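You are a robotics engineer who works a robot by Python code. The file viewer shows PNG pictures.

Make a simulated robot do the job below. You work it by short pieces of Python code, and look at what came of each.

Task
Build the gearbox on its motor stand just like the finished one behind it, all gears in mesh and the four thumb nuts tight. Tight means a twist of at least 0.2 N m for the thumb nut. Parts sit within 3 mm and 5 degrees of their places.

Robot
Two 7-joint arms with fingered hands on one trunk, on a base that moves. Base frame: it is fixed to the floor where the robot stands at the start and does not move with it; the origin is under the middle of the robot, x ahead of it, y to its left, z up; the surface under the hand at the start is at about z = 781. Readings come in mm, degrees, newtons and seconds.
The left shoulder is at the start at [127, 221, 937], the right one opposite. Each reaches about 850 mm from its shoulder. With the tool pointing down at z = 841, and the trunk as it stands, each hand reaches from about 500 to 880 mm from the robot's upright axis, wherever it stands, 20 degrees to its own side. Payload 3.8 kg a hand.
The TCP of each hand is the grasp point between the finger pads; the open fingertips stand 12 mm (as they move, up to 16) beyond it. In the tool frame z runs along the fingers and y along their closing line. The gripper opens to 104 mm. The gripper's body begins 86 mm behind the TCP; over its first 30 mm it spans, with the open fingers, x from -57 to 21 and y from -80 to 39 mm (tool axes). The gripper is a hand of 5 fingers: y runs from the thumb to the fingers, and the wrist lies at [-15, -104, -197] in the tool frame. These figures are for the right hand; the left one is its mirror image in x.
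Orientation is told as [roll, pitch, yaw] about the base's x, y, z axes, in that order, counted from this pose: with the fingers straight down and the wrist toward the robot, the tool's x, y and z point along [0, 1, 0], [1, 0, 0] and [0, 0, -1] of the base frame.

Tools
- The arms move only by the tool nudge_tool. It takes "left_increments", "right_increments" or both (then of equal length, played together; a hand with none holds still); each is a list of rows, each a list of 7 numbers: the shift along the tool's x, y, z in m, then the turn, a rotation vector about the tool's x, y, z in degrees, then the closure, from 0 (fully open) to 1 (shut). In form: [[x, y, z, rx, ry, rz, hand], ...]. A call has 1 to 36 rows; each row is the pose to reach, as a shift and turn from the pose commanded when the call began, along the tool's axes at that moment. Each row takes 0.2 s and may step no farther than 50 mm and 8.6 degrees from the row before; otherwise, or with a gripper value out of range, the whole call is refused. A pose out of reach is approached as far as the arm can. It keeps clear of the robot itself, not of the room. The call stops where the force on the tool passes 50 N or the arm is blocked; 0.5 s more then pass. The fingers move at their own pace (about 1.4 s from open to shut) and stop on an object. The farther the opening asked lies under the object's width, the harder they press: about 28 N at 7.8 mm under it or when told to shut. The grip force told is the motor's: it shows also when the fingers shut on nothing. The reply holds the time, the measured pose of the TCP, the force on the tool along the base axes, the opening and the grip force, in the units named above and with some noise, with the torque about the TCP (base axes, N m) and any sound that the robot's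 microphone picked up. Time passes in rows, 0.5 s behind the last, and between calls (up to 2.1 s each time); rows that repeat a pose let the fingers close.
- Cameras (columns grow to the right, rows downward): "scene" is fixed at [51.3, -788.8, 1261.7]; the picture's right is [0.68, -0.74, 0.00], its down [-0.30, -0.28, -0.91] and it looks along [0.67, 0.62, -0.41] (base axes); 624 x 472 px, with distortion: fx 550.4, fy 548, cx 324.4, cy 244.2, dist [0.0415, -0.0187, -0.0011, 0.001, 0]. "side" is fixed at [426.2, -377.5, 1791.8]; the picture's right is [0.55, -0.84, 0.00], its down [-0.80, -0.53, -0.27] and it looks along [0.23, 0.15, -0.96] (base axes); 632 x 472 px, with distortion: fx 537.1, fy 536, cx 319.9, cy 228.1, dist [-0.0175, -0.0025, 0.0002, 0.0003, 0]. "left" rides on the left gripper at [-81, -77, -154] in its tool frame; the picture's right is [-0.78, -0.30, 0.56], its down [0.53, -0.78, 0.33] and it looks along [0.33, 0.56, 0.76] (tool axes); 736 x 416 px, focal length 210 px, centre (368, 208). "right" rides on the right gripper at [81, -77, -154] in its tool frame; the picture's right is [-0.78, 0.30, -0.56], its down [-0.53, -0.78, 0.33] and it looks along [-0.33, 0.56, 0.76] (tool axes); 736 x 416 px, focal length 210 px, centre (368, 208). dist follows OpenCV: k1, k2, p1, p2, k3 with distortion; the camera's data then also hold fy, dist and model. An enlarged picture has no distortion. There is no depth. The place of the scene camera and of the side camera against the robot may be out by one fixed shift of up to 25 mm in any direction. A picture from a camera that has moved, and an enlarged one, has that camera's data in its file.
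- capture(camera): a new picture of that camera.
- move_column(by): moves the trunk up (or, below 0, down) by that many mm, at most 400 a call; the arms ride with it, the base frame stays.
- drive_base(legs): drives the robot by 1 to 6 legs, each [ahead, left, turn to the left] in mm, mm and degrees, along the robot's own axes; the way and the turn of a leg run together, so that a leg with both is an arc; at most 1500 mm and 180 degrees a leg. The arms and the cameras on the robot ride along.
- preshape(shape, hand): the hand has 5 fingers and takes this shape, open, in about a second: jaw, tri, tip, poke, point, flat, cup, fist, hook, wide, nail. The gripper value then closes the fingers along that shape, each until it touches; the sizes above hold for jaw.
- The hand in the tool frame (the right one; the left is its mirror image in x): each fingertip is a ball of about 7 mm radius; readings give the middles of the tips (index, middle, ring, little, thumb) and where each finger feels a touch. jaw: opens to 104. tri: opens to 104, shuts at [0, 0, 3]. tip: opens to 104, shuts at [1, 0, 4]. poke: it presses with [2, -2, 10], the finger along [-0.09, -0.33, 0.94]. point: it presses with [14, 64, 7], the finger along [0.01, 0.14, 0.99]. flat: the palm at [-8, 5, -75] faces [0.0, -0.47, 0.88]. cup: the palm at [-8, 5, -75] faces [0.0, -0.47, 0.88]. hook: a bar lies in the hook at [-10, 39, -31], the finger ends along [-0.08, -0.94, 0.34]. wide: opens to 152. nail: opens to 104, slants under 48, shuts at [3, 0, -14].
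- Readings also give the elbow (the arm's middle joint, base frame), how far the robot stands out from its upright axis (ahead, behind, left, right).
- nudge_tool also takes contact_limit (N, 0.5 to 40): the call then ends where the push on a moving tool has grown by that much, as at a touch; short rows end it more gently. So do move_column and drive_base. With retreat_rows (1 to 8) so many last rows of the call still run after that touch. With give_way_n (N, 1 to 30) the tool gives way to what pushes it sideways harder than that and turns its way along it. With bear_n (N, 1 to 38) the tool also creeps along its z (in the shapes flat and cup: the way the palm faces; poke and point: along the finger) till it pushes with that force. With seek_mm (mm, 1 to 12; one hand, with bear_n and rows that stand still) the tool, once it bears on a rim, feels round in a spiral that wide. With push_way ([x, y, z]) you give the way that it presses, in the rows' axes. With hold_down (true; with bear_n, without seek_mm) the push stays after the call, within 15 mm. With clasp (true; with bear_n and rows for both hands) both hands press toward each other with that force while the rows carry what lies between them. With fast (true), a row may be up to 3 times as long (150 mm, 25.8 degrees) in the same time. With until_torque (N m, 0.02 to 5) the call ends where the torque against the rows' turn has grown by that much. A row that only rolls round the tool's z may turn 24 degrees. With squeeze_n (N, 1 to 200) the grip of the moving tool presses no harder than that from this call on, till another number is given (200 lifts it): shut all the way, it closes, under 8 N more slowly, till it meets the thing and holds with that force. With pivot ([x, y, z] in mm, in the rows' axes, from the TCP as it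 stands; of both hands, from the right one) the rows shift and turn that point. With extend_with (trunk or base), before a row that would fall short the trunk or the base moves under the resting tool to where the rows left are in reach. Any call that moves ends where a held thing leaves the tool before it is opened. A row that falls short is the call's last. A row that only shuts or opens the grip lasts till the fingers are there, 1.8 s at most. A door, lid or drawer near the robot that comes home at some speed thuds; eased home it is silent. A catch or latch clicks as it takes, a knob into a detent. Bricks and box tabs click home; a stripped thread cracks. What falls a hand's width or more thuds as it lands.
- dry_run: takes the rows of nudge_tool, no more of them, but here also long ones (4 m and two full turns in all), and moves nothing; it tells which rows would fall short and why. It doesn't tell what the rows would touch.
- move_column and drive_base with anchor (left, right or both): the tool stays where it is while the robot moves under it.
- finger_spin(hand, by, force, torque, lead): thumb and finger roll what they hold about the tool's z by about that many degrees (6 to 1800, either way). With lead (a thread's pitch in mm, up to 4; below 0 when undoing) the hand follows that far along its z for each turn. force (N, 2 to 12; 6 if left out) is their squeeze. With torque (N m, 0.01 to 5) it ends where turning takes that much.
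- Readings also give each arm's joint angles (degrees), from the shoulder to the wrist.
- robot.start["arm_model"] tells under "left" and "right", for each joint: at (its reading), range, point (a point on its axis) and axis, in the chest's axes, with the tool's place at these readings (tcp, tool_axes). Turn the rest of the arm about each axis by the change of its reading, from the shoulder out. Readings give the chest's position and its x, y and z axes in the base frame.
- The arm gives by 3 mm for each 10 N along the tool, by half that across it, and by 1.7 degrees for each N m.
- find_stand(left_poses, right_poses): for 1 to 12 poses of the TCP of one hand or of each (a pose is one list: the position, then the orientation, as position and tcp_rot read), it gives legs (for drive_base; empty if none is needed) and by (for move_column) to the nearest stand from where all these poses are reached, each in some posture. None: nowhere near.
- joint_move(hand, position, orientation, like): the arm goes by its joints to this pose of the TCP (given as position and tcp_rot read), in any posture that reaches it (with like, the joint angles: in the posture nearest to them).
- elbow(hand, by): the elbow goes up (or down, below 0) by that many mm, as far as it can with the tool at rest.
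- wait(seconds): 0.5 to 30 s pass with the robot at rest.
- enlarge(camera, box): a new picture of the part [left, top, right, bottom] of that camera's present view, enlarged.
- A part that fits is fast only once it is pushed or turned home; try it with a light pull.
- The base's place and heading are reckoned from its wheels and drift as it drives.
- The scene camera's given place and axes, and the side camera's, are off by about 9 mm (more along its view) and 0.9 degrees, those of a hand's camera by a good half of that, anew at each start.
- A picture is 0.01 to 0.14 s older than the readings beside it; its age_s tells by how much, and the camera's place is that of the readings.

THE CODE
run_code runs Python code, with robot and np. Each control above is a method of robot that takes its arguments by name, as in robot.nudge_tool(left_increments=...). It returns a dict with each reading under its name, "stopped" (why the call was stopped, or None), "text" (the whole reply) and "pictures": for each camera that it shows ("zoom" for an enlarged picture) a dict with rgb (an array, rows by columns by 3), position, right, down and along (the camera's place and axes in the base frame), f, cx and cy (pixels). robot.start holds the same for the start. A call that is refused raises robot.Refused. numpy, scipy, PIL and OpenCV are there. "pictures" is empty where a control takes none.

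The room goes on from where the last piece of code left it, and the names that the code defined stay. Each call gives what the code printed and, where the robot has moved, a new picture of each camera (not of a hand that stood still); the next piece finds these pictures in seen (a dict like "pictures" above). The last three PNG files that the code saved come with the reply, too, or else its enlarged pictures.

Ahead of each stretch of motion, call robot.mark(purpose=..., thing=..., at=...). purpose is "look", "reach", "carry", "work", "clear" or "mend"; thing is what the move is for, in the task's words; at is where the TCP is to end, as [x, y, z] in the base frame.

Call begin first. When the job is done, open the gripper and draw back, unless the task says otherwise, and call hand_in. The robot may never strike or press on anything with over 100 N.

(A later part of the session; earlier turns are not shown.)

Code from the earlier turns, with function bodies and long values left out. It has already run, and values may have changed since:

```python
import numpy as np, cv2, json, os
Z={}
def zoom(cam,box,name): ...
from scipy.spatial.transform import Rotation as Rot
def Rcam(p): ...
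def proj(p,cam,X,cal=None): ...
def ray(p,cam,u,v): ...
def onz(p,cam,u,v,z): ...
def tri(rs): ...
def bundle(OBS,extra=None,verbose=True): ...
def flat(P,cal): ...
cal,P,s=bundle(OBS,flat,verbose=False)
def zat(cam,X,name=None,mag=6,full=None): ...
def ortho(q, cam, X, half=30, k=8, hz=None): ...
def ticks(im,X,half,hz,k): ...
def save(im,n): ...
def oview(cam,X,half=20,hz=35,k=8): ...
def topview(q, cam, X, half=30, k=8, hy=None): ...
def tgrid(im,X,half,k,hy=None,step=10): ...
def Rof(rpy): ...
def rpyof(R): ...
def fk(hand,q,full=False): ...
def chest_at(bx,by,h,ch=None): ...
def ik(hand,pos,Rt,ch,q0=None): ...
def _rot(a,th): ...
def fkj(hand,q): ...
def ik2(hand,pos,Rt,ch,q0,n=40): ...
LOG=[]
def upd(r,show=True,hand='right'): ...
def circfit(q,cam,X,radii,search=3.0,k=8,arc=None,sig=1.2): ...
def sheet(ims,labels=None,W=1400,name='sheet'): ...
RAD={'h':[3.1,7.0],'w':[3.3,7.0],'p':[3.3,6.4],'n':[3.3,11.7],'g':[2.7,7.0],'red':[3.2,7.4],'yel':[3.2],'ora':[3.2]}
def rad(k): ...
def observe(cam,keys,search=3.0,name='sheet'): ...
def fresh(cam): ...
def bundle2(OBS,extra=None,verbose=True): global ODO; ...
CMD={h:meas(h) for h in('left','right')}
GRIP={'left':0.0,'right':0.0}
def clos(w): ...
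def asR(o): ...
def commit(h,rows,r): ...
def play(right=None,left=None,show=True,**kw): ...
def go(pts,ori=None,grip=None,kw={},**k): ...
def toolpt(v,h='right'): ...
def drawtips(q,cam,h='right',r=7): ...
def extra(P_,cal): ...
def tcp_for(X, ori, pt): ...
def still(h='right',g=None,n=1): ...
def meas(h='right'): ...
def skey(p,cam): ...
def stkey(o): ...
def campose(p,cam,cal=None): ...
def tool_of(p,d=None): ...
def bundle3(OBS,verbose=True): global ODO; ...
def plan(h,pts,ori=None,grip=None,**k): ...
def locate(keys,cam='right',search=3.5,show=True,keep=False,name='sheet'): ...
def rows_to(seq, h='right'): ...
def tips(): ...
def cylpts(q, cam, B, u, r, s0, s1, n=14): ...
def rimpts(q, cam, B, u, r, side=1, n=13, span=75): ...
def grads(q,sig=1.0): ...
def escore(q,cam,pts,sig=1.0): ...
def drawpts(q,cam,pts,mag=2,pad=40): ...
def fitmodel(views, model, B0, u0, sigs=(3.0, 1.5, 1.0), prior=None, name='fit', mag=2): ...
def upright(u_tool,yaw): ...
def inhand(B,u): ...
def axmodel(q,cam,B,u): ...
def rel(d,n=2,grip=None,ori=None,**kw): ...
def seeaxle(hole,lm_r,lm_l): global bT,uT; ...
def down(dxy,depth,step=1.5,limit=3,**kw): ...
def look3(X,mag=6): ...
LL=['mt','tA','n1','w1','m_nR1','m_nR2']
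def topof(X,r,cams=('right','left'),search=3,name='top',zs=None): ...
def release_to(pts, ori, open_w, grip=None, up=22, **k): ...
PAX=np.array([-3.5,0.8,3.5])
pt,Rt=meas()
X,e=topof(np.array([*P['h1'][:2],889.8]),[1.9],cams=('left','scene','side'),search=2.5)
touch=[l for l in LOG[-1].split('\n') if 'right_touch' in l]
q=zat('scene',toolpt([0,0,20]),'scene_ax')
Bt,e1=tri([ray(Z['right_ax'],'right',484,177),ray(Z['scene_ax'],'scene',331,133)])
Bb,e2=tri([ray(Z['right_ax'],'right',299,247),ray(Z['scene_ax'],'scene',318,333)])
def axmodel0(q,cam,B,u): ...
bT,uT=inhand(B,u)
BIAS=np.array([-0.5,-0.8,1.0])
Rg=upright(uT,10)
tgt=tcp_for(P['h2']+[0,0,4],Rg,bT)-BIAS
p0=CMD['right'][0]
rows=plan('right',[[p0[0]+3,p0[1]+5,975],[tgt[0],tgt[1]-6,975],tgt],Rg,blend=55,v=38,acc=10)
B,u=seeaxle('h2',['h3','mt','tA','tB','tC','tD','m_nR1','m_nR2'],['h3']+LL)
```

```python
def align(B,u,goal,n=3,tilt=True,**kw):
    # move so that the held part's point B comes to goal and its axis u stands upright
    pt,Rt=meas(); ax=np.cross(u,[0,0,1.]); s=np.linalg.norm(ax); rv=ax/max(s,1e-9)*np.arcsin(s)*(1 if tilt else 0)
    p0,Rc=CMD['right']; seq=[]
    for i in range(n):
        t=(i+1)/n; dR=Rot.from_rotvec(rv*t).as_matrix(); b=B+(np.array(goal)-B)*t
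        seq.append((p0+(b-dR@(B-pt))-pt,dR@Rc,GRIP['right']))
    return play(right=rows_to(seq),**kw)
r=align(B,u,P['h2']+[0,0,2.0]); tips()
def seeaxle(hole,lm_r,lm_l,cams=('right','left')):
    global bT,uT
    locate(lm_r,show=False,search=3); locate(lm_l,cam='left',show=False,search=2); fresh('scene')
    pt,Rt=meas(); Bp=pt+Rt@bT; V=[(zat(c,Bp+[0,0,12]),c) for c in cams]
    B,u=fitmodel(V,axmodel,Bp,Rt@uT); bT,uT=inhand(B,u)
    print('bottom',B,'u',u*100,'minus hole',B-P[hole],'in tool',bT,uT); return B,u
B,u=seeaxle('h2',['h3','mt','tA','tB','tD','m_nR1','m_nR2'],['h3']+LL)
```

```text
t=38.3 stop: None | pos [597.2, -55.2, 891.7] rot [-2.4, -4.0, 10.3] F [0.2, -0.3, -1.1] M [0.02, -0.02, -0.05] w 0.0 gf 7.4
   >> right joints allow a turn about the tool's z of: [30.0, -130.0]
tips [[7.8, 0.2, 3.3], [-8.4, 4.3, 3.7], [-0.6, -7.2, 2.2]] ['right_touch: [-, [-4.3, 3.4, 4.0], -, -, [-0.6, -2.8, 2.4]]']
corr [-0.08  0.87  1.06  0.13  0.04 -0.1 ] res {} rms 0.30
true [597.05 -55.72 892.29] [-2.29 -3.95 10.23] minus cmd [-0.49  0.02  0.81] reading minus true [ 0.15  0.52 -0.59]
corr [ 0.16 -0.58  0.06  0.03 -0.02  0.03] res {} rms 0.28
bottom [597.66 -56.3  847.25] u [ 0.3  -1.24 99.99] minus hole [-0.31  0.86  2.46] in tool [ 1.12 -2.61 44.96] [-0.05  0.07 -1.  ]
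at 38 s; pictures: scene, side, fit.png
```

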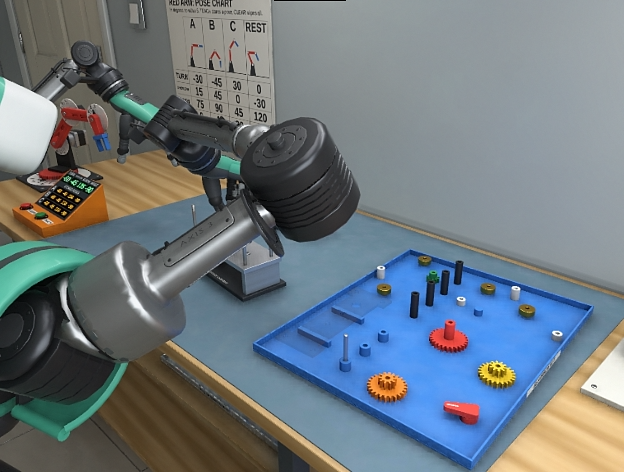

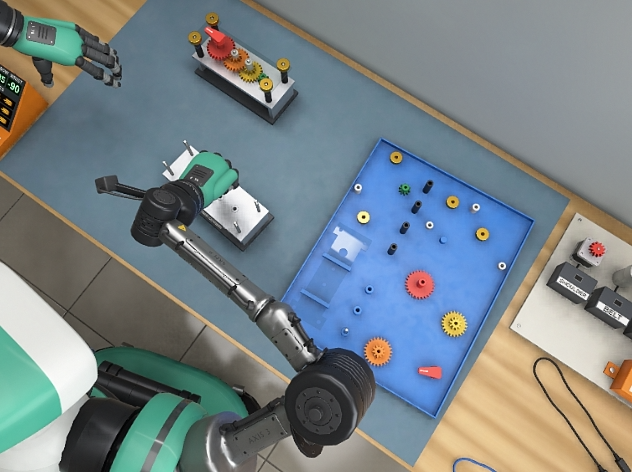

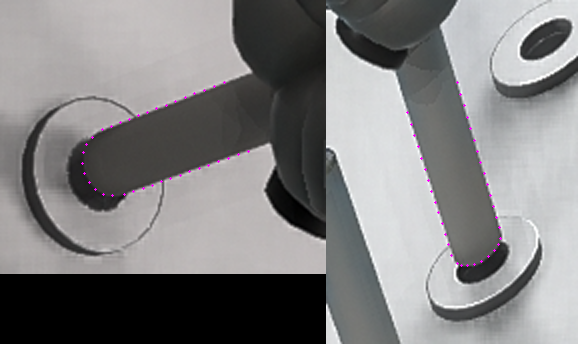

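```python
def down(dxy,depth,step=1.5,limit=3,**kw):
    p0=CMD['right'][0]; n=int(np.ceil(depth/step))
    seq=[(p0+[dxy[0],dxy[1],-0.3],None,GRIP['right'])] if np.hypot(*dxy)>0.5 else []
    return play(right=rows_to(seq+[(p0+[dxy[0],dxy[1],-depth*(i+1)/n],None,GRIP['right']) for i in range(n)]),contact_limit=limit,**kw)
r=down([0.3,-0.9],12.3); tips()
look3(P['h2']+[0,0,15])
```

```text
t=41.2 stop: stopped in row 10 (right hand): the force on the tool changed by as much as was asked; the commanded pose now lies on the row's line, as far along as the tool got | pos [597.1, -56.6, 881.0] rot [-2.5, -3.9, 10.3] F [0.2, -0.5, 1.4] M [-0.01, 0.01, 0.01] w 0.0 gf 7.4
   >> right joints allow a turn about the tool's z of: [30.0, -130.0] | heard: snap | stopped in row 10 (right hand): the force on the tool changed by as much as was asked; the commanded pose now lies on the row's line, as far along as the tool got
tips [[6.1, -2.0, 3.0], [-8.4, 4.3, 3.7], [0.8, -7.5, 2.8]] ['right_touch: [-, [-4.0, 2.0, 4.2], -, -, [0.4, -1.2, 2.7]]']
at 41 s; pictures: scene, right, side, look.png
```

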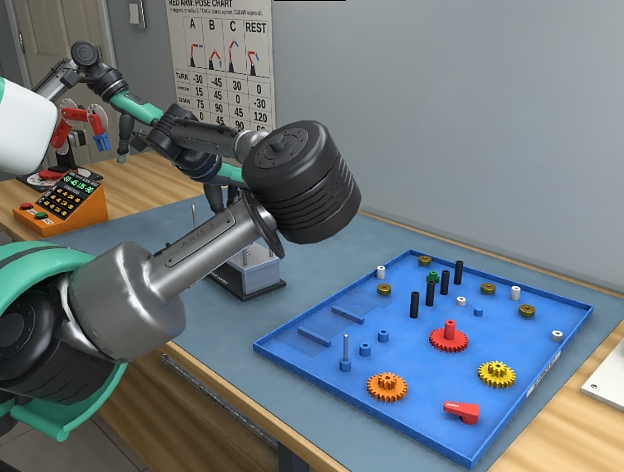

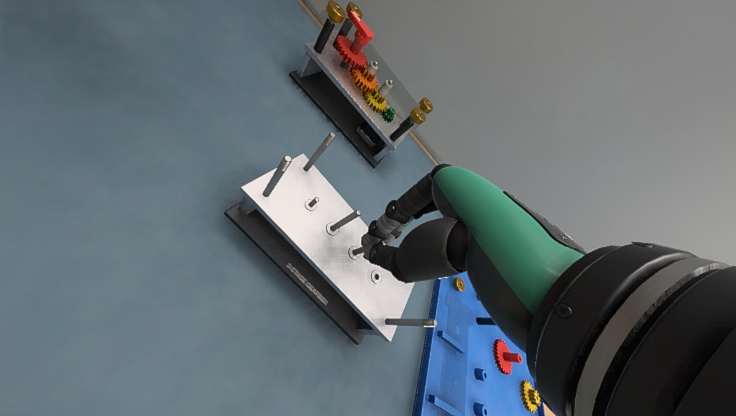

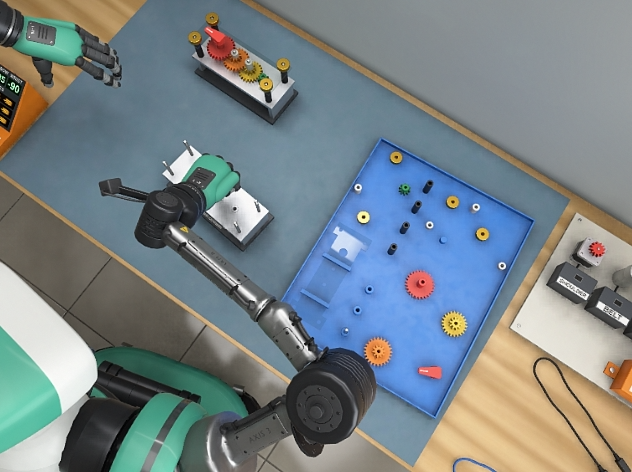

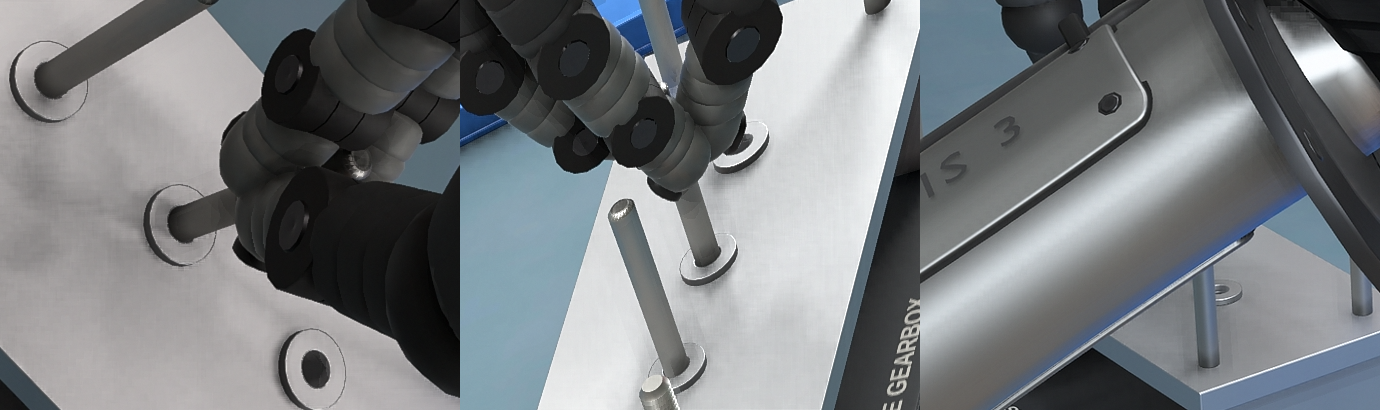

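```python
print([ (i,[l for l in t.split('\n') if 'heard' in l]) for i,t in enumerate(LOG) if 'heard' in t])
locate(['h3','mt','tA','tB','tD','m_nR1','m_nR2'],show=False,search=3)
CMD['right']=(np.array([597.84,-56.64,meas()[0][2]-0.3]),CMD['right'][1])
def commit(h,rows,r):
    p0,Rc=CMD[h]; e=rows[-1]
    if not r['stopped']: CMD[h]=(p0+Rc@np.array(e[:3])*1000,Rc@Rot.from_rotvec(np.radians(e[3:6])).as_matrix()); GRIP[h]=e[6]; return
    import re
    m=re.search(r'row (\d+)',r['stopped']); i=int(m.group(1))-1 if m else len(rows)-1
    pm=(np.array(r[h+'_position'])+meas(h)[0])/2; A=np.vstack([np.zeros(7),rows]); best=None
    for j in range(max(0,i-2),i+1):
        a,b=p0+Rc@A[j,:3]*1000,p0+Rc@A[j+1,:3]*1000; t=np.clip((pm-a)@(b-a)/max((b-a)@(b-a),1e-9),0,1); d=np.linalg.norm(a+t*(b-a)-pm)
        if best is None or d<=best[0]: best=(d,a+t*(b-a),A[j,3:6]+t*(A[j+1,3:6]-A[j,3:6]))
    CMD[h]=(best[1],Rc@Rot.from_rotvec(np.radians(best[2])).as_matrix()); GRIP[h]=rows[i][6]
robot.mark(purpose='work',thing='axle',at=(CMD['right'][0]+[0,0,2]).tolist())
p0=CMD['right'][0]; g=GRIP['right']
r=play(right=rows_to([(p0+[0,0,z],None,g) for z in (1.1,2.2,2.2,2.2)])); tips()
locate(['h3','mt','tA','tB','tD','m_nR1','m_nR2'],show=False,search=3)
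look3(P['h2']+[0,0,25])
```

```text
[(17, ['heard: snap'])]
corr [-0.03  0.22 -0.34  0.01  0.06 -0.05] res {} rms 0.25
true [597.65 -56.7  880.57] [-2.31 -3.91 10.24] minus cmd [  0.6   -0.98 -11.72] reading minus true [-0.55  0.1   0.43]
t=42.0 stop: None | pos [595.7, -57.9, 882.4] rot [-2.5, -3.8, 10.3] F [-2.4, -0.8, -2.9] M [-0.04, 0.04, 0.01] w 0.0 gf 7.8
   >> right joints allow a turn about the tool's z of: [30.0, -130.0]
tips [[7.9, -0.9, 3.8], [-9.7, 2.3, 3.0], [1.3, -6.2, 1.7]] ['right_mean force: [-1.72, -0.74, -2.23]', 'right_touch: [-, [-3.9, 3.0, 1.8], -, -, [0.8, -1.0, 3.7]]']
corr [-0.37 -0.18 -0.24 -0.04 -0.04  0.04] res {} rms 0.26
true [596.78 -57.35 881.68] [-2.34 -3.83 10.22] minus cmd [-1.06 -0.71 -0.79] reading minus true [-1.08 -0.55  0.72]
at 42 s; pictures: scene, side, look.png
```

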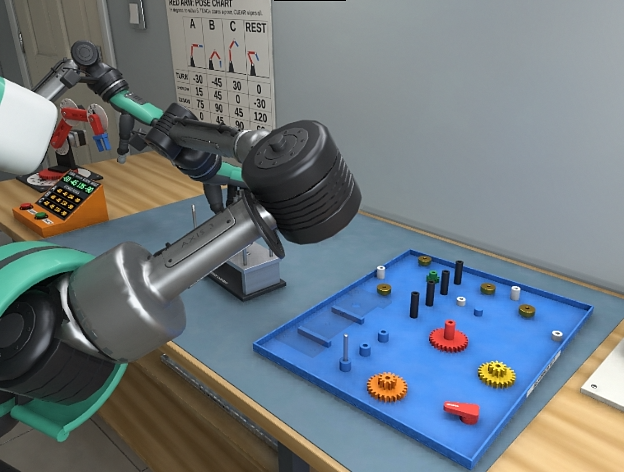

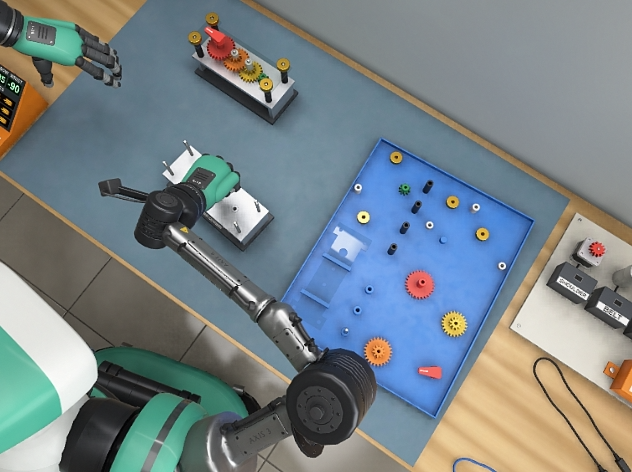

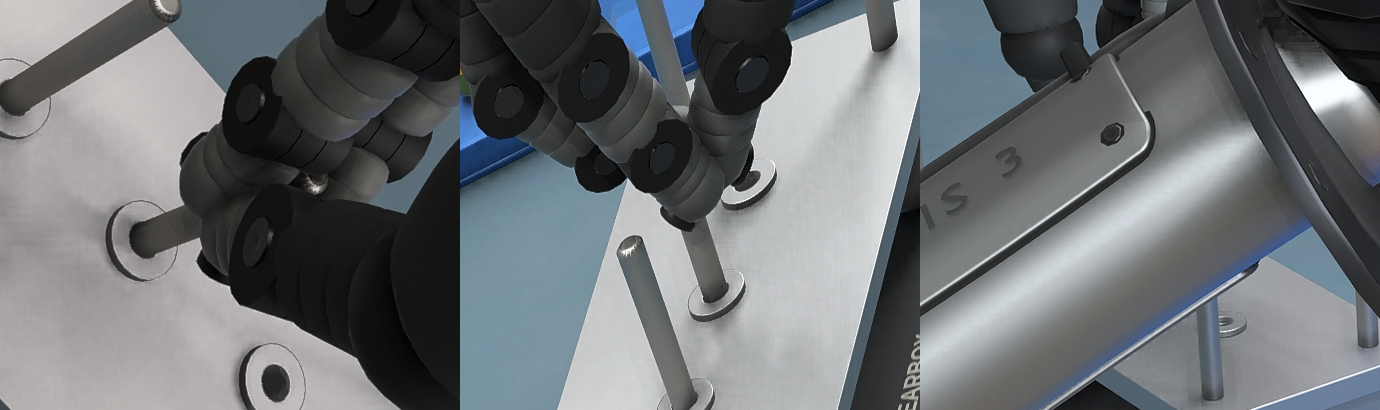

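```python
BIAS=np.array([-0.5,-0.2,0.6])
robot.mark(purpose='clear',thing='axle',at=(CMD['right'][0]+[0,0,26]).tolist())
r=play(right=still(g=clos(24)))
p0=CMD['right'][0]; PAX=np.array([-2.5,1.2,3.5])
tgt=tcp_for([*P['x1'][:2],877.5],5,PAX)-BIAS
robot.mark(purpose='reach',thing='axle',at=tgt.tolist())
r=go([[p0[0],p0[1],912],[tgt[0],tgt[1],912],tgt],5,blend=12,v=22,acc=9,ospan=(.2,.8))
locate(['h3','mt','tA','tB','tD','m_nR1','m_nR2'],show=False,search=3); pt,Rt=meas(); a=Rt.T@(P['x1']-pt); print('axle in tool',a)
if np.abs(a[:2]-PAX[:2]).max()<1.5:
    r=play(right=still(g=clos(2.0)),squeeze_n=8); tips()
    robot.mark(purpose='work',thing='axle',at=(CMD['right'][0]-[0,0,3]).tolist())
    r=down([0,0],4.0,step=0.8,limit=4); tips()
look3(P['h1']+[0,0,25])
```

```text
t=43.1 stop: None | pos [597.3, -57.5, 883.4] rot [-2.4, -3.9, 10.2] F [0.2, 0.5, -0.1] M [0.05, 0.02, 0.0] w 22.3 gf 0.0
   >> right joints allow a turn about the tool's z of: [30.0, -130.0]
t=44.9 stop: None | pos [600.9, -20.8, 879.6] rot [0.0, 0.2, 5.0] F [0.7, 0.2, 0.6] M [0.01, 0.02, 0.02] w 23.0 gf 0.1
   >> right joints allow a turn about the tool's z of: [10.0, -120.0]
corr [-0.54  0.92  0.43  0.05 -0.02  0.01] res {'h3': [-5.6, -8.5]} rms 2.75
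true [601.37 -21.37 880.11] [0.11 0.12 4.93] minus cmd [-0.11 -0.25 -0.29] reading minus true [-0.47  0.57 -0.51]
axle in tool [ -2.4    0.8  -10.62]
t=46.2 stop: None | pos [601.0, -21.1, 879.7] rot [0.0, 0.2, 5.0] F [-0.1, -0.2, 0.3] M [-0.01, 0.01, -0.02] w 0.3 gf 7.5
   >> right joints allow a turn about the tool's z of: [10.0, -120.0]
tips [[8.2, 2.9, 3.5], [-9.2, 7.3, 3.8], [0.5, -3.8, 1.9]] ['right_mean force: [0.21, 0.16, 0.16]', 'right_touch: [-, [-4.5, 5.7, 4.3], -, -, [0.7, 1.9, 2.4]]']
t=48.1 stop: stopped in row 5 (right hand): the force on the tool changed by as much as was asked; the commanded pose now lies on the row's line, as far along as the tool got | pos [599.5, -22.4, 879.0] rot [0.0, 0.1, 5.0] F [-1.7, -0.7, 2.0] M [-0.02, 0.0, 0.0] w 0.3 gf 7.9
   >> right joints allow a turn about the tool's z of: [10.0, -120.0] | stopped in row 5 (right hand): the force on the tool changed by as much as was asked; the commanded pose now lies on the row's line, as far along as the tool got
tips [[9.3, 2.8, 2.8], [-9.4, 3.7, 1.2], [1.2, -2.0, 1.4]] ['right_touch: [-, [-3.1, 6.6, 1.0], -, -, [0.9, 3.4, 2.2]]']
at 48 s; pictures: scene, right, side, look.png
```

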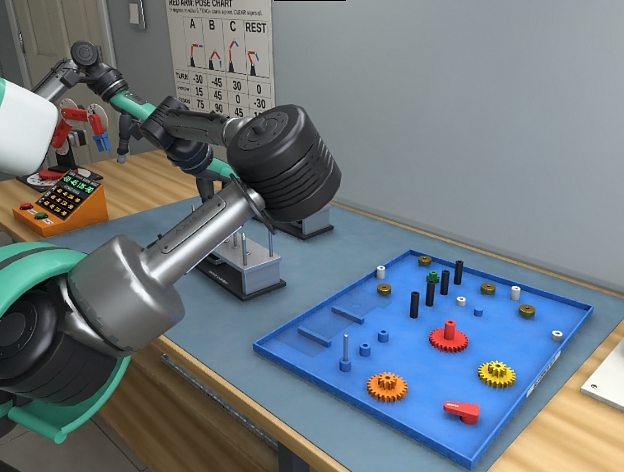

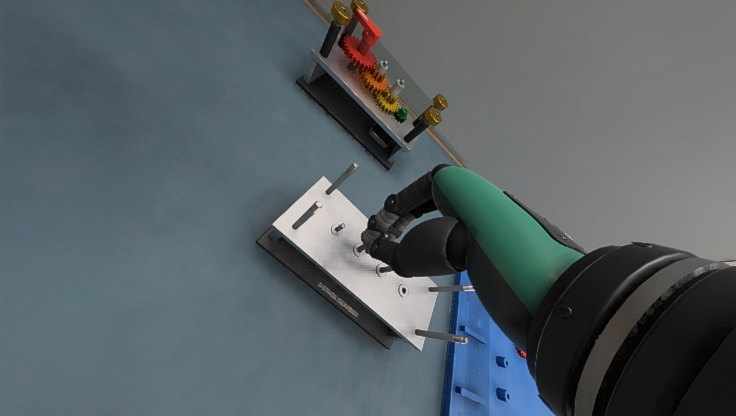

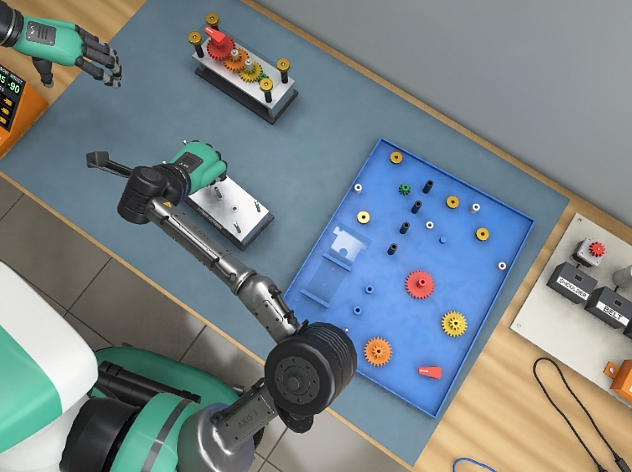

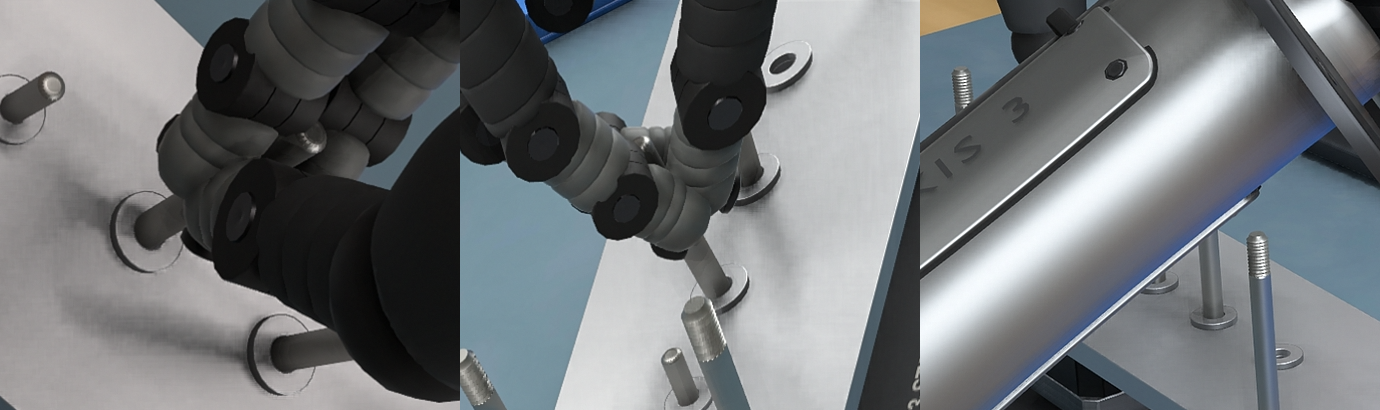

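```python
locate(['h3','mt','tA','tB','tD','m_nR1','m_nR2'],show=False,search=3); locate(['h3']+LL,cam='left',show=False,search=2)
V=[(zat(c,P['h1']+[0,0,22]),c) for c in('right','left')]
def axmodel2(q,cam,B,u): return cylpts(q,cam,B,u,3,2,{'right':13,'left':17}[cam],12)
B,u=fitmodel(V,axmodel2,P['h1'],np.array([.1,0,1]),prior=lambda B,u:5*(B[2]-P['h1'][2])**2+1*np.sum((B[:2]-P['h1'][:2])**2),mag=3)
print(B-P['h1'],u*100)
save(np.hstack([np.clip(V[0][0]['rgb'][:,200:600]*1.4,0,255).astype(np.uint8),np.clip(V[1][0]['rgb'][:,180:580]*1.4,0,255).astype(np.uint8)]),'t1')
for (q,c) in V: print(c,proj(q,c,np.array([*P['h1'][:2],890.3])),proj(q,c,B+u*45.5))
```

```text
corr [-0.31 -0.11 -0.21 -0.02  0.05 -0.05] res {} rms 0.28
true [600.21 -21.69 878.19] [0.13 0.09 4.96] minus cmd [-1.27 -0.57 -0.61] reading minus true [-0.71 -0.71  0.81]
corr [-0.21 -0.62 -0.76  0.03 -0.09 -0.07] res {} rms 0.47
[ 0.28 -0.09 -0.88] [ 8.12 10.72 99.09]
right [456.84 176.38] [436.4 138.5]
left [336.86 122.78] [318.78 150.75]
at 48 s; pictures: fit.png, t1.png
```

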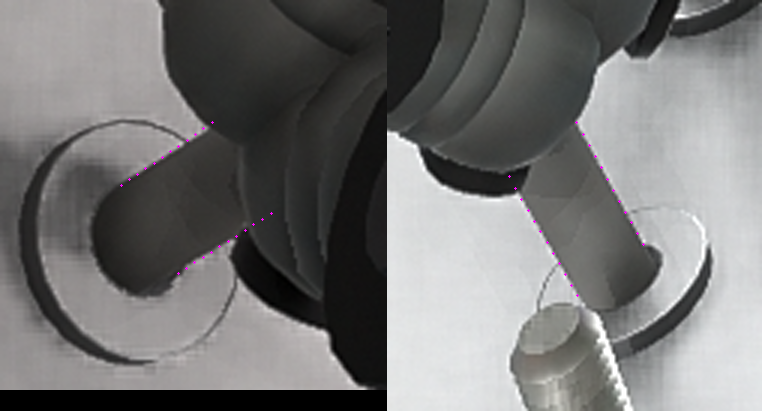

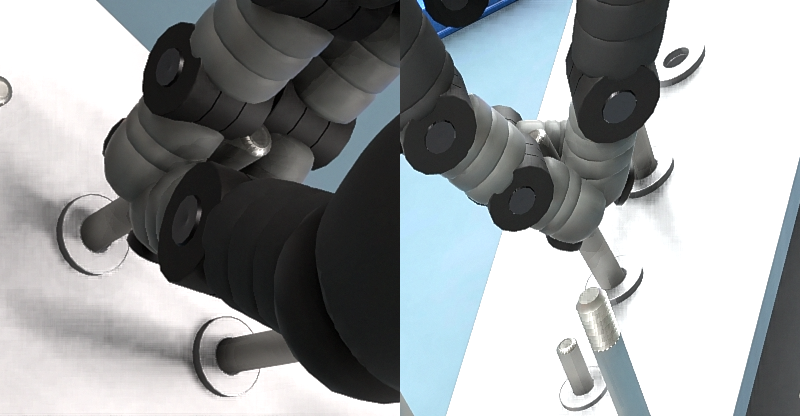

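```python
X,e=tri([ray(V[0][0],'right',457,143),ray(V[1][0],'left',321,135)]); print(X,e,X-P['h1'])
lean=(X-P['h1'])[:2]*(875-840)/(X[2]-840)
p0=CMD['right'][0]; g=GRIP['right']
r=play(right=rows_to([(p0+[*(-lean*t),0],None,g) for t in (.33,.67,1)])); tips()
r=down([0,0],3.2,step=0.8,limit=3); tips()
look3(P['h1']+[0,0,25])
```

```text
[605.7  -20.56 891.4 ] [0.48, 0.48] [ 3.38  2.86 46.61]
t=49.0 stop: None | pos [598.6, -23.1, 878.4] rot [0.0, 0.1, 5.0] F [-0.3, 0.1, 0.5] M [-0.02, -0.01, 0.0] w 0.3 gf 8.0
   >> right joints allow a turn about the tool's z of: [10.0, -120.0]
tips [[9.3, 2.8, 2.8], [-9.4, 3.7, 1.2], [0.6, -1.0, 2.2]] ['right_touch: [-, [-2.6, 8.3, -0.4], -, -, [2.0, 3.6, 1.6]]']
t=50.1 stop: None | pos [597.9, -22.7, 876.4] rot [0.1, 0.0, 5.0] F [-2.5, -1.0, 3.2] M [0.0, -0.02, 0.0] w 0.3 gf 8.2
   >> right joints allow a turn about the tool's z of: [10.0, -120.0]
tips [[9.3, 2.8, 2.8], [-8.6, 2.9, 2.2], [0.6, -1.0, 2.2]] ['right_touch: [-, [-2.7, 8.4, -1.4], -, -, [1.9, 4.5, 2.0]]']
at 50 s; pictures: scene, side, look.png
```

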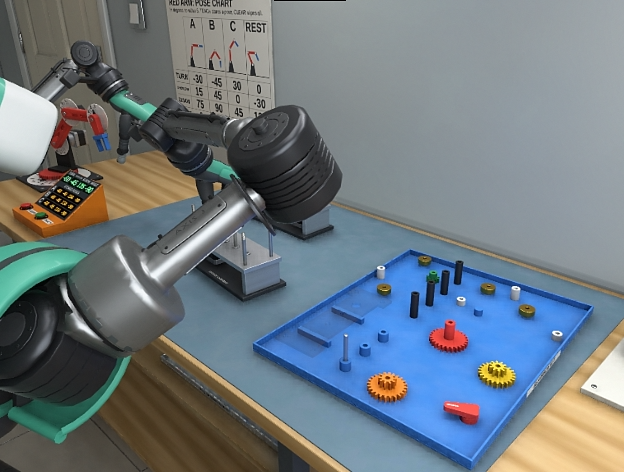

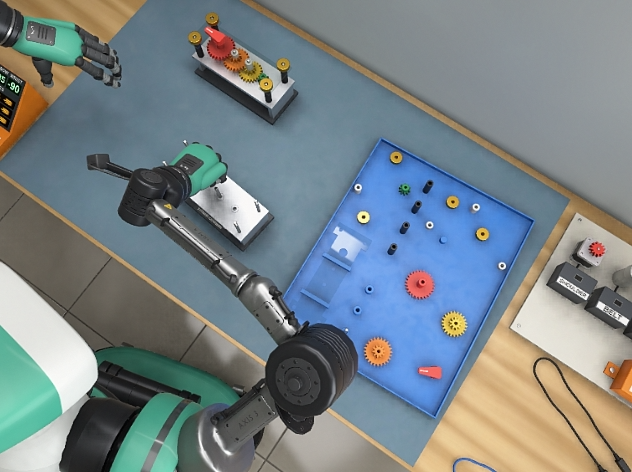

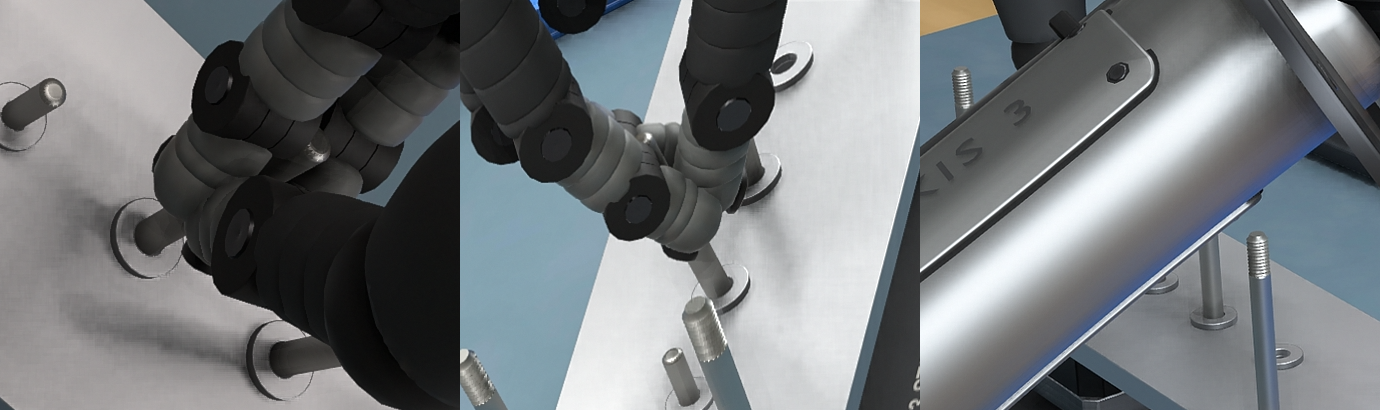

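```python
p0,Rc=CMD['right']; g=GRIP['right']; yv=Rc[:,1]
tgt=tcp_for([*P['h1'][:2],890.5+4+6],5,[8.3,19.0,4.0])-BIAS
robot.mark(purpose='mend',thing='axle',at=tgt.tolist())
b=p0-7*yv
seq=[(p0-3*yv+[0,0,1],5,g),(b+[0,0,3],5,g),(b+[0,0,10],5,g),(b+[0,0,20],5,g),(b+[0,0,29],5,g)]
e=b+[0,0,29]
seq+=[(e+(tgt-e)*t+[0,0,1.5*(1-t)],5,clos(24)) for t in (.3,.7,1.)]
r=play(right=rows_to(seq)); tips()
locate(['h3','mt','tA','tB','tD','m_nR1','m_nR2'],show=False,search=3); locate(['h3']+LL,cam='left',show=False,search=2)
X,e=topof(np.array([*P['h1'][:2],890.5]),[1.9],search=3.5); print(X,e,X-P['h1']); pt,Rt=meas(); print('top in tool',Rt.T@(X-pt))
look3(P['h1']+[0,0,40])
```

```text
t=52.2 stop: None | pos [584.0, -33.8, 902.7] rot [0.0, 0.1, 5.0] F [-0.3, 0.1, 0.1] M [0.0, 0.01, -0.01] w 27.1 gf 0.1
   >> right joints allow a turn about the tool's z of: [10.0, -130.0]
tips [[9.4, 20.5, 4.0], [-9.1, 19.9, 3.7], [1.2, -20.2, 2.9]] ['right_touch: [[2.6, 24.3, -0.2], [-3.4, 25.4, -2.2], -, -, -]']
corr [-0.97 -0.86  0.09 -0.06  0.06 -0.06] res {'mt': [-6.1, 5.9], 'tA': [-7.4, 7.0], 'tB': [-7.7, 6.2], 'tD': [-9.7, 5.5], 'm_nR1': [-5.4, 6.4], 'm_nR2': [-5.1, 6.1]} rms 6.17
true [584.61 -34.94 904.16] [0.02 0.08 4.96] minus cmd [-0.01 -1.79  0.26] reading minus true [-0.61  1.14 -1.46]
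corr [-0.37 -0.63 -0.72  0.02 -0.11 -0.05] res {} rms 0.44
[603.46 -24.   889.34] [0.39, 0.39] [ 1.13 -0.59 44.54]
top in tool [ 9.26 19.74 14.79]
at 52 s; pictures: scene, right, side, top.png, look.png
```

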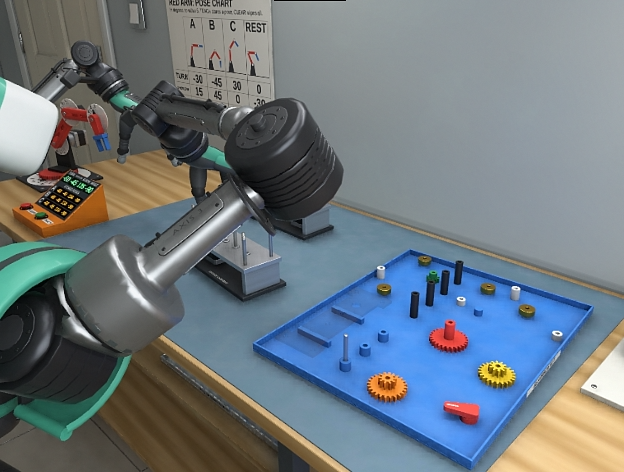

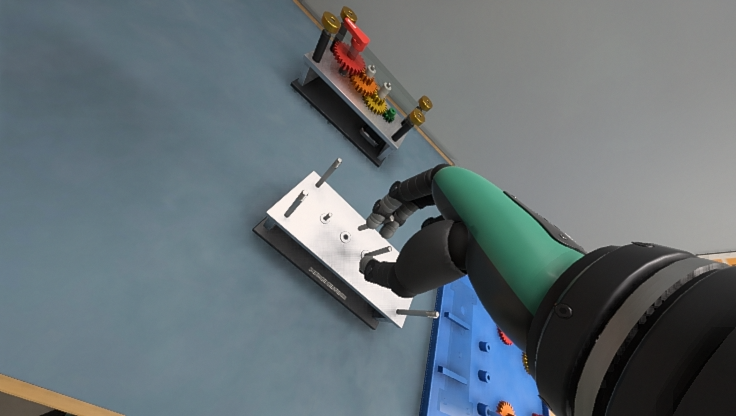

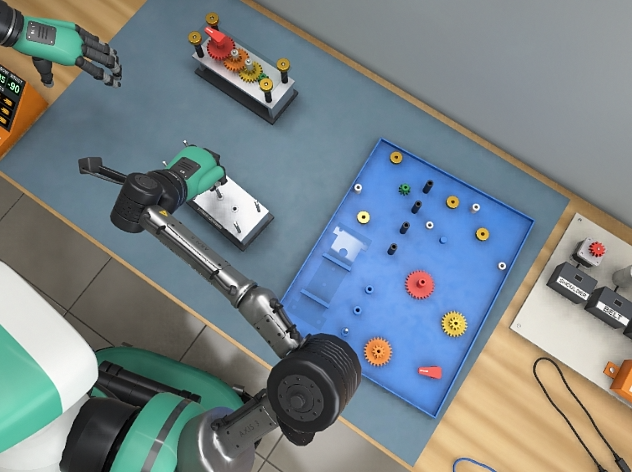

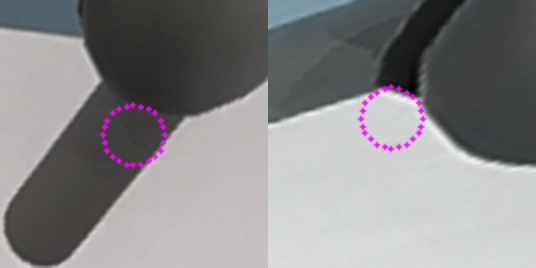

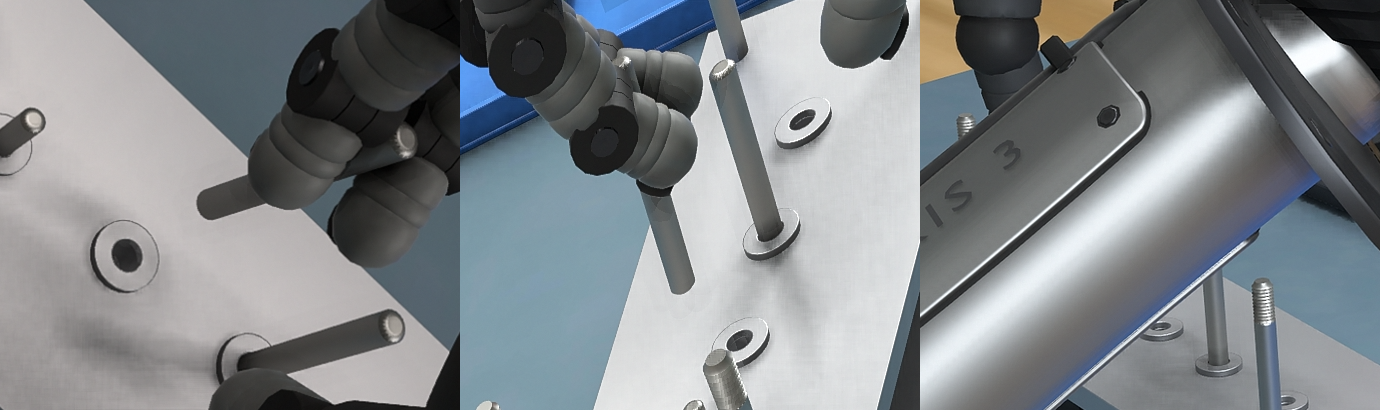

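```python
locate(['h1','mt','tA','tB','tD','m_nR1','m_nR2'],search=5,name='s1'); locate(['h2','h3']+LL[:],cam='left',search=3,name='s2')
pt,Rt=meas(); Bp=pt+Rt@[-0.4,25,40]
V=[(zat(c,Bp+[0,0,20]),c) for c in('right','left')]
save(np.hstack([V[0][0]['rgb'],V[1][0]['rgb']]),'t1')
```

```text
corr [-0.63  0.21 -1.21  0.05  0.08 -0.08] res {} rms 0.37
true [584.86 -33.56 902.76] [0.14 0.1  4.95] minus cmd [ 0.24 -0.42 -1.14] reading minus true [-0.86 -0.24 -0.06]
corr [-0.31 -0.71 -0.8   0.02 -0.11 -0.05] res {} rms 0.42
at 52 s; pictures: s1.png, s2.png, t1.png
```

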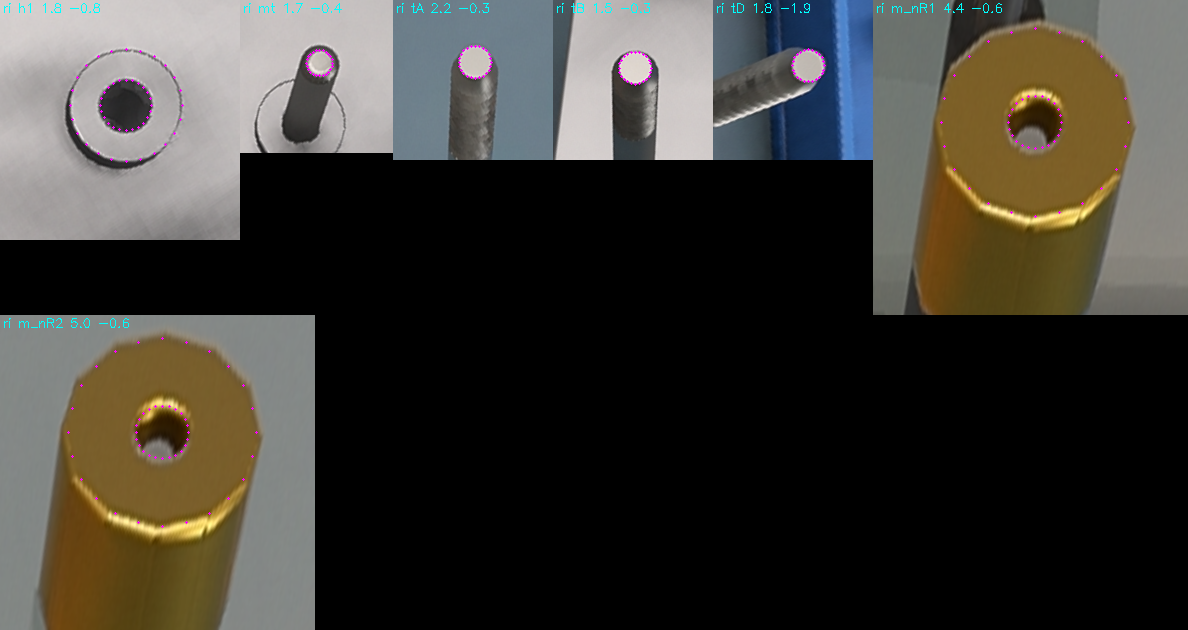

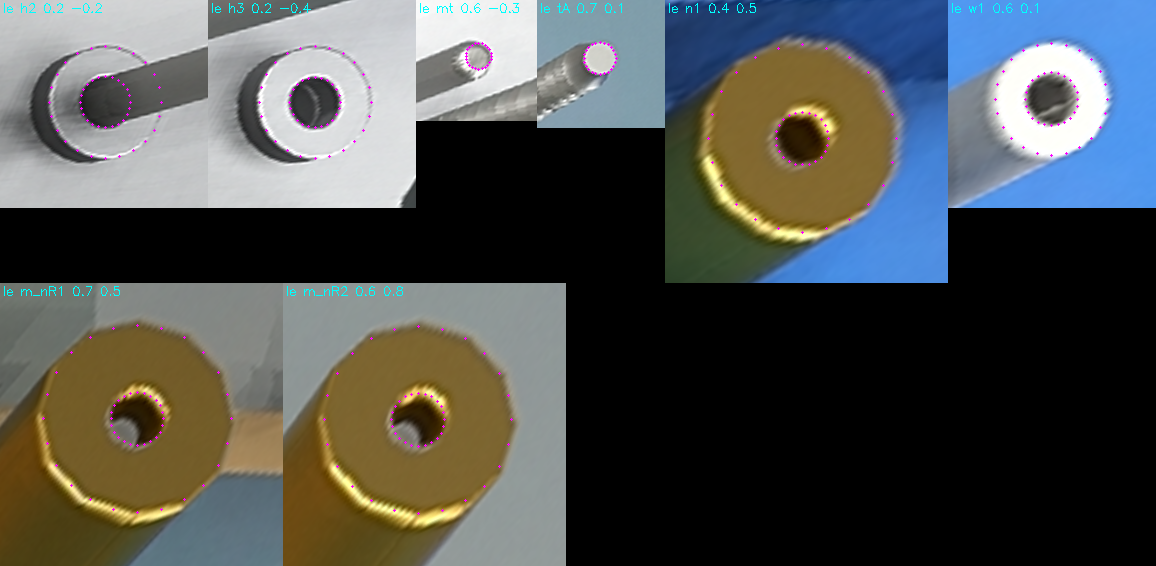

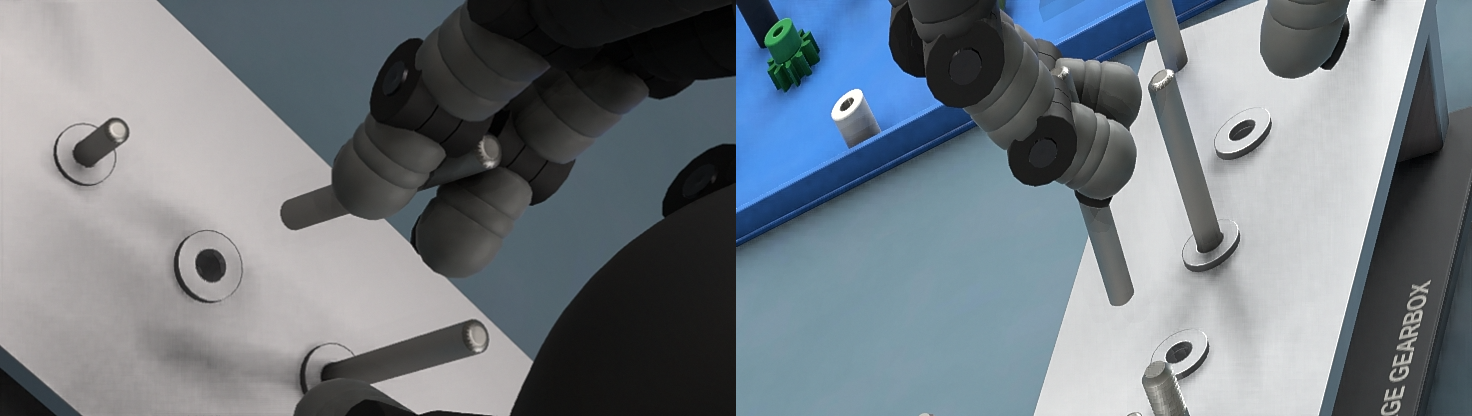

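```python
Bt,e1=tri([ray(V[0][0],'right',492,152),ray(V[1][0],'left',1063-736,73)])
Bb,e2=tri([ray(V[0][0],'right',292,215),ray(V[1][0],'left',1123-736,296)])
print(Bt,e1,Bb,e2,np.linalg.norm(Bt-Bb))
def axmodel(q,cam,B,u):
    L={'right':13,'left':20,'scene':7}[cam]
    p=cylpts(q,cam,B,u,3,1.5,L,12)+rimpts(q,cam,B+u*.6,u,2.8,1,9)
    if cam=='right': p+=rimpts(q,cam,B+u*53.6,u,2.9,-1,9)+cylpts(q,cam,B,u,3,47,52,3)
    return p
B,u=fitmodel(V,axmodel,Bb,(Bt-Bb)/np.linalg.norm(Bt-Bb)); bT,uT=inhand(B,u)
print(B,u*100,B-P['h1'],bT,uT)
X,e=topof(np.array([*P['h2'][:2],890.3]),[1.9],search=1.5); print('axle 2 top',X,e); P['x2']=X
```

```text
[608.66 -31.85 916.35] [0.74, 0.74] [611.26 -27.23 862.62] [0.16, 0.16] 53.98716047721801
[611.52 -27.13 861.98] [-3.13 -8.44 99.59] [ 9.2  -3.71 17.18] [ 4.01 27.18 40.75] [-0.08 -0.04 -1.  ]
axle 2 top [597.72 -56.87 890.26] [0.19, 0.19]
at 52 s; pictures: fit.png, top.png
```

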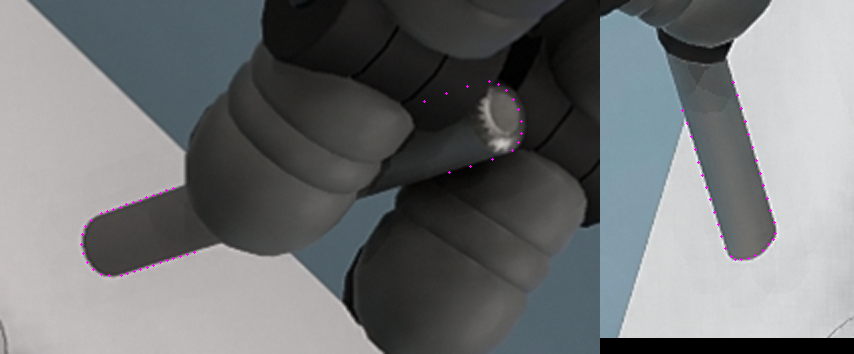

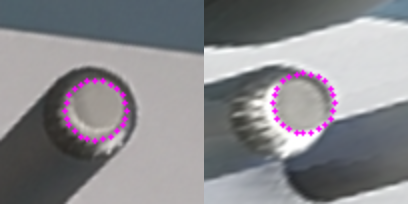

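```python
u=u+np.array([-0.008,0,0]); u/=np.linalg.norm(u); bT,uT=inhand(B,u)
robot.mark(purpose='mend',thing='axle',at=(CMD['right'][0]+P['h1']-B+[0,0,-9]).tolist())
r=align(B,u,P['h1']+[0,0,3.0],n=5); tips()
def seeaxle(hole,lm_r,lm_l,cams=('right','left')):
    global bT,uT
    locate(lm_r,show=False,search=5); locate(lm_l,cam='left',show=False,search=3); fresh('scene')
    pt,Rt=meas(); Bp=pt+Rt@bT; V=[(zat(c,Bp+[0,0,20]),c) for c in cams]
    B,u=fitmodel(V,axmodel,Bp,Rt@uT); bT,uT=inhand(B,u)
    print('bottom',B,'u',u*100,'minus hole',B-P[hole],'in tool',bT,uT); return B,u
B,u=seeaxle('h1',['x2','mt','tA','tB','tD','m_nR1','m_nR2'] if RAD.setdefault('x',[1.9]) else [],['x2']+LL)
```

```text
t=53.8 stop: None | pos [576.8, -27.2, 889.8] rot [-4.5, 2.5, 4.9] F [-0.3, 0.1, -0.2] M [-0.02, 0.02, 0.0] w 26.0 gf 0.0
   >> right joints allow a turn about the tool's z of: [0.0, -120.0]
tips [[9.1, 19.3, 3.2], [-7.8, 19.1, 4.3], [1.2, -20.2, 2.9]] ['right_touch: [[3.9, 24.3, -1.5], [-2.7, 24.6, -2.5], -, -, -]']
corr [ 0.15 -0.16  0.12  0.05 -0.02  0.01] res {'x2': [2.0, 5.8]} rms 1.71
true [576.9  -26.66 890.17] [-4.29  2.48  4.85] minus cmd [-0.15 -0.73 -0.96] reading minus true [-0.1  -0.54 -0.37]
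corr [-0.42 -0.8  -0.57  0.01 -0.09 -0.04] res {'x2': [0.3, 1.3]} rms 0.51
bottom [600.98 -22.63 848.19] u [ 0.09 -1.68 99.99] minus hole [-1.34  0.79  3.4 ] in tool [ 5.03 26.13 40.62] [-0.09 -0.04 -0.99]
at 54 s; pictures: scene, right, side, fit.png
```

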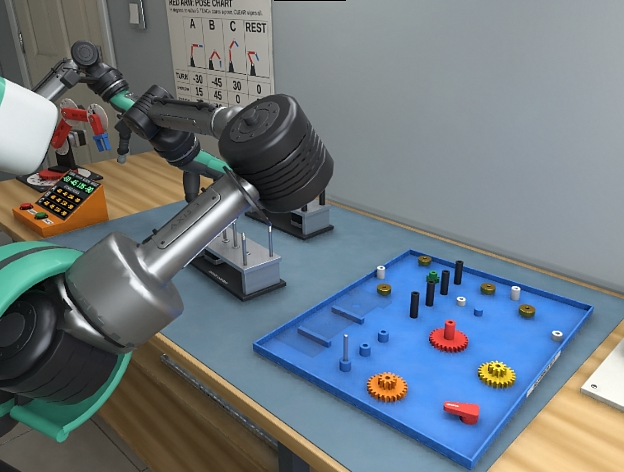

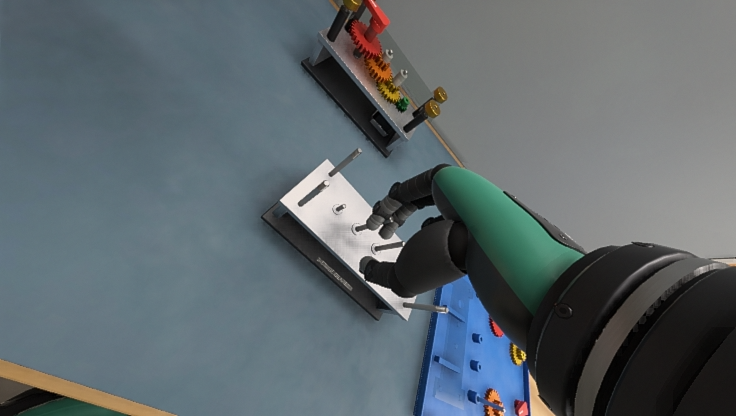

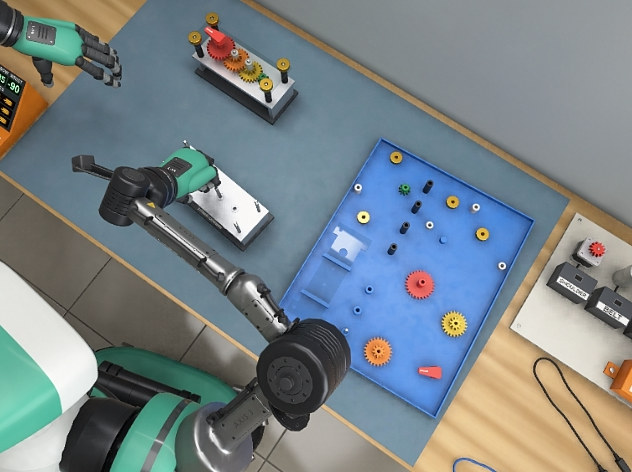

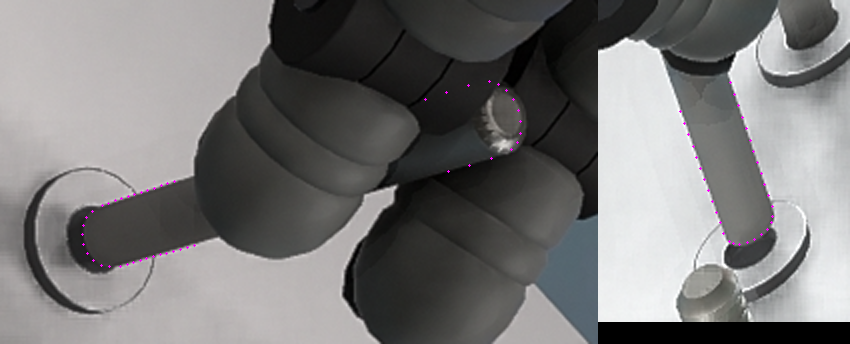

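```python
r=align(B,u,P['h1']+[0,0,2.2],n=2,tilt=False); tips()
B,u=seeaxle('h1',['mt','tA','tB','tD','m_nR1','m_nR2'],LL,cams=('right','left','scene'))
```

```text
t=54.7 stop: None | pos [577.7, -26.6, 889.2] rot [-4.3, 2.5, 4.9] F [0.3, 0.8, -0.8] M [0.01, 0.01, 0.0] w 25.9 gf 0.0
   >> right joints allow a turn about the tool's z of: [0.0, -120.0]
tips [[9.1, 19.3, 3.2], [-9.0, 20.6, 3.6], [1.2, -20.2, 2.9]] ['right_touch: [[3.5, 24.0, -1.3], [-1.9, 25.5, -1.2], -, -, -]']
corr [0. 0. 0. 0. 0. 0.] res {'mt': [2.9, -0.1], 'tA': [2.7, -0.2], 'tB': [3.8, -1.1], 'tD': [1.3, -0.1], 'm_nR1': [2.9, -0.1], 'm_nR2': [3.0, -0.1]} rms 2.04
true [578.23 -26.69 888.5 ] [-4.36  2.54  4.92] minus cmd [-0.16  0.02 -1.43] reading minus true [-0.53  0.09  0.7 ]
corr [-0.41 -0.41 -0.35  0.03 -0.07 -0.07] res {} rms 0.43
bottom [602.54 -22.41 846.63] u [-0.03 -3.13 99.95] minus hole [0.22 1.01 1.83] in tool [ 5.27 26.42 40.46] [-0.11 -0.05 -0.99]
at 55 s; pictures: scene, side, fit.png
```

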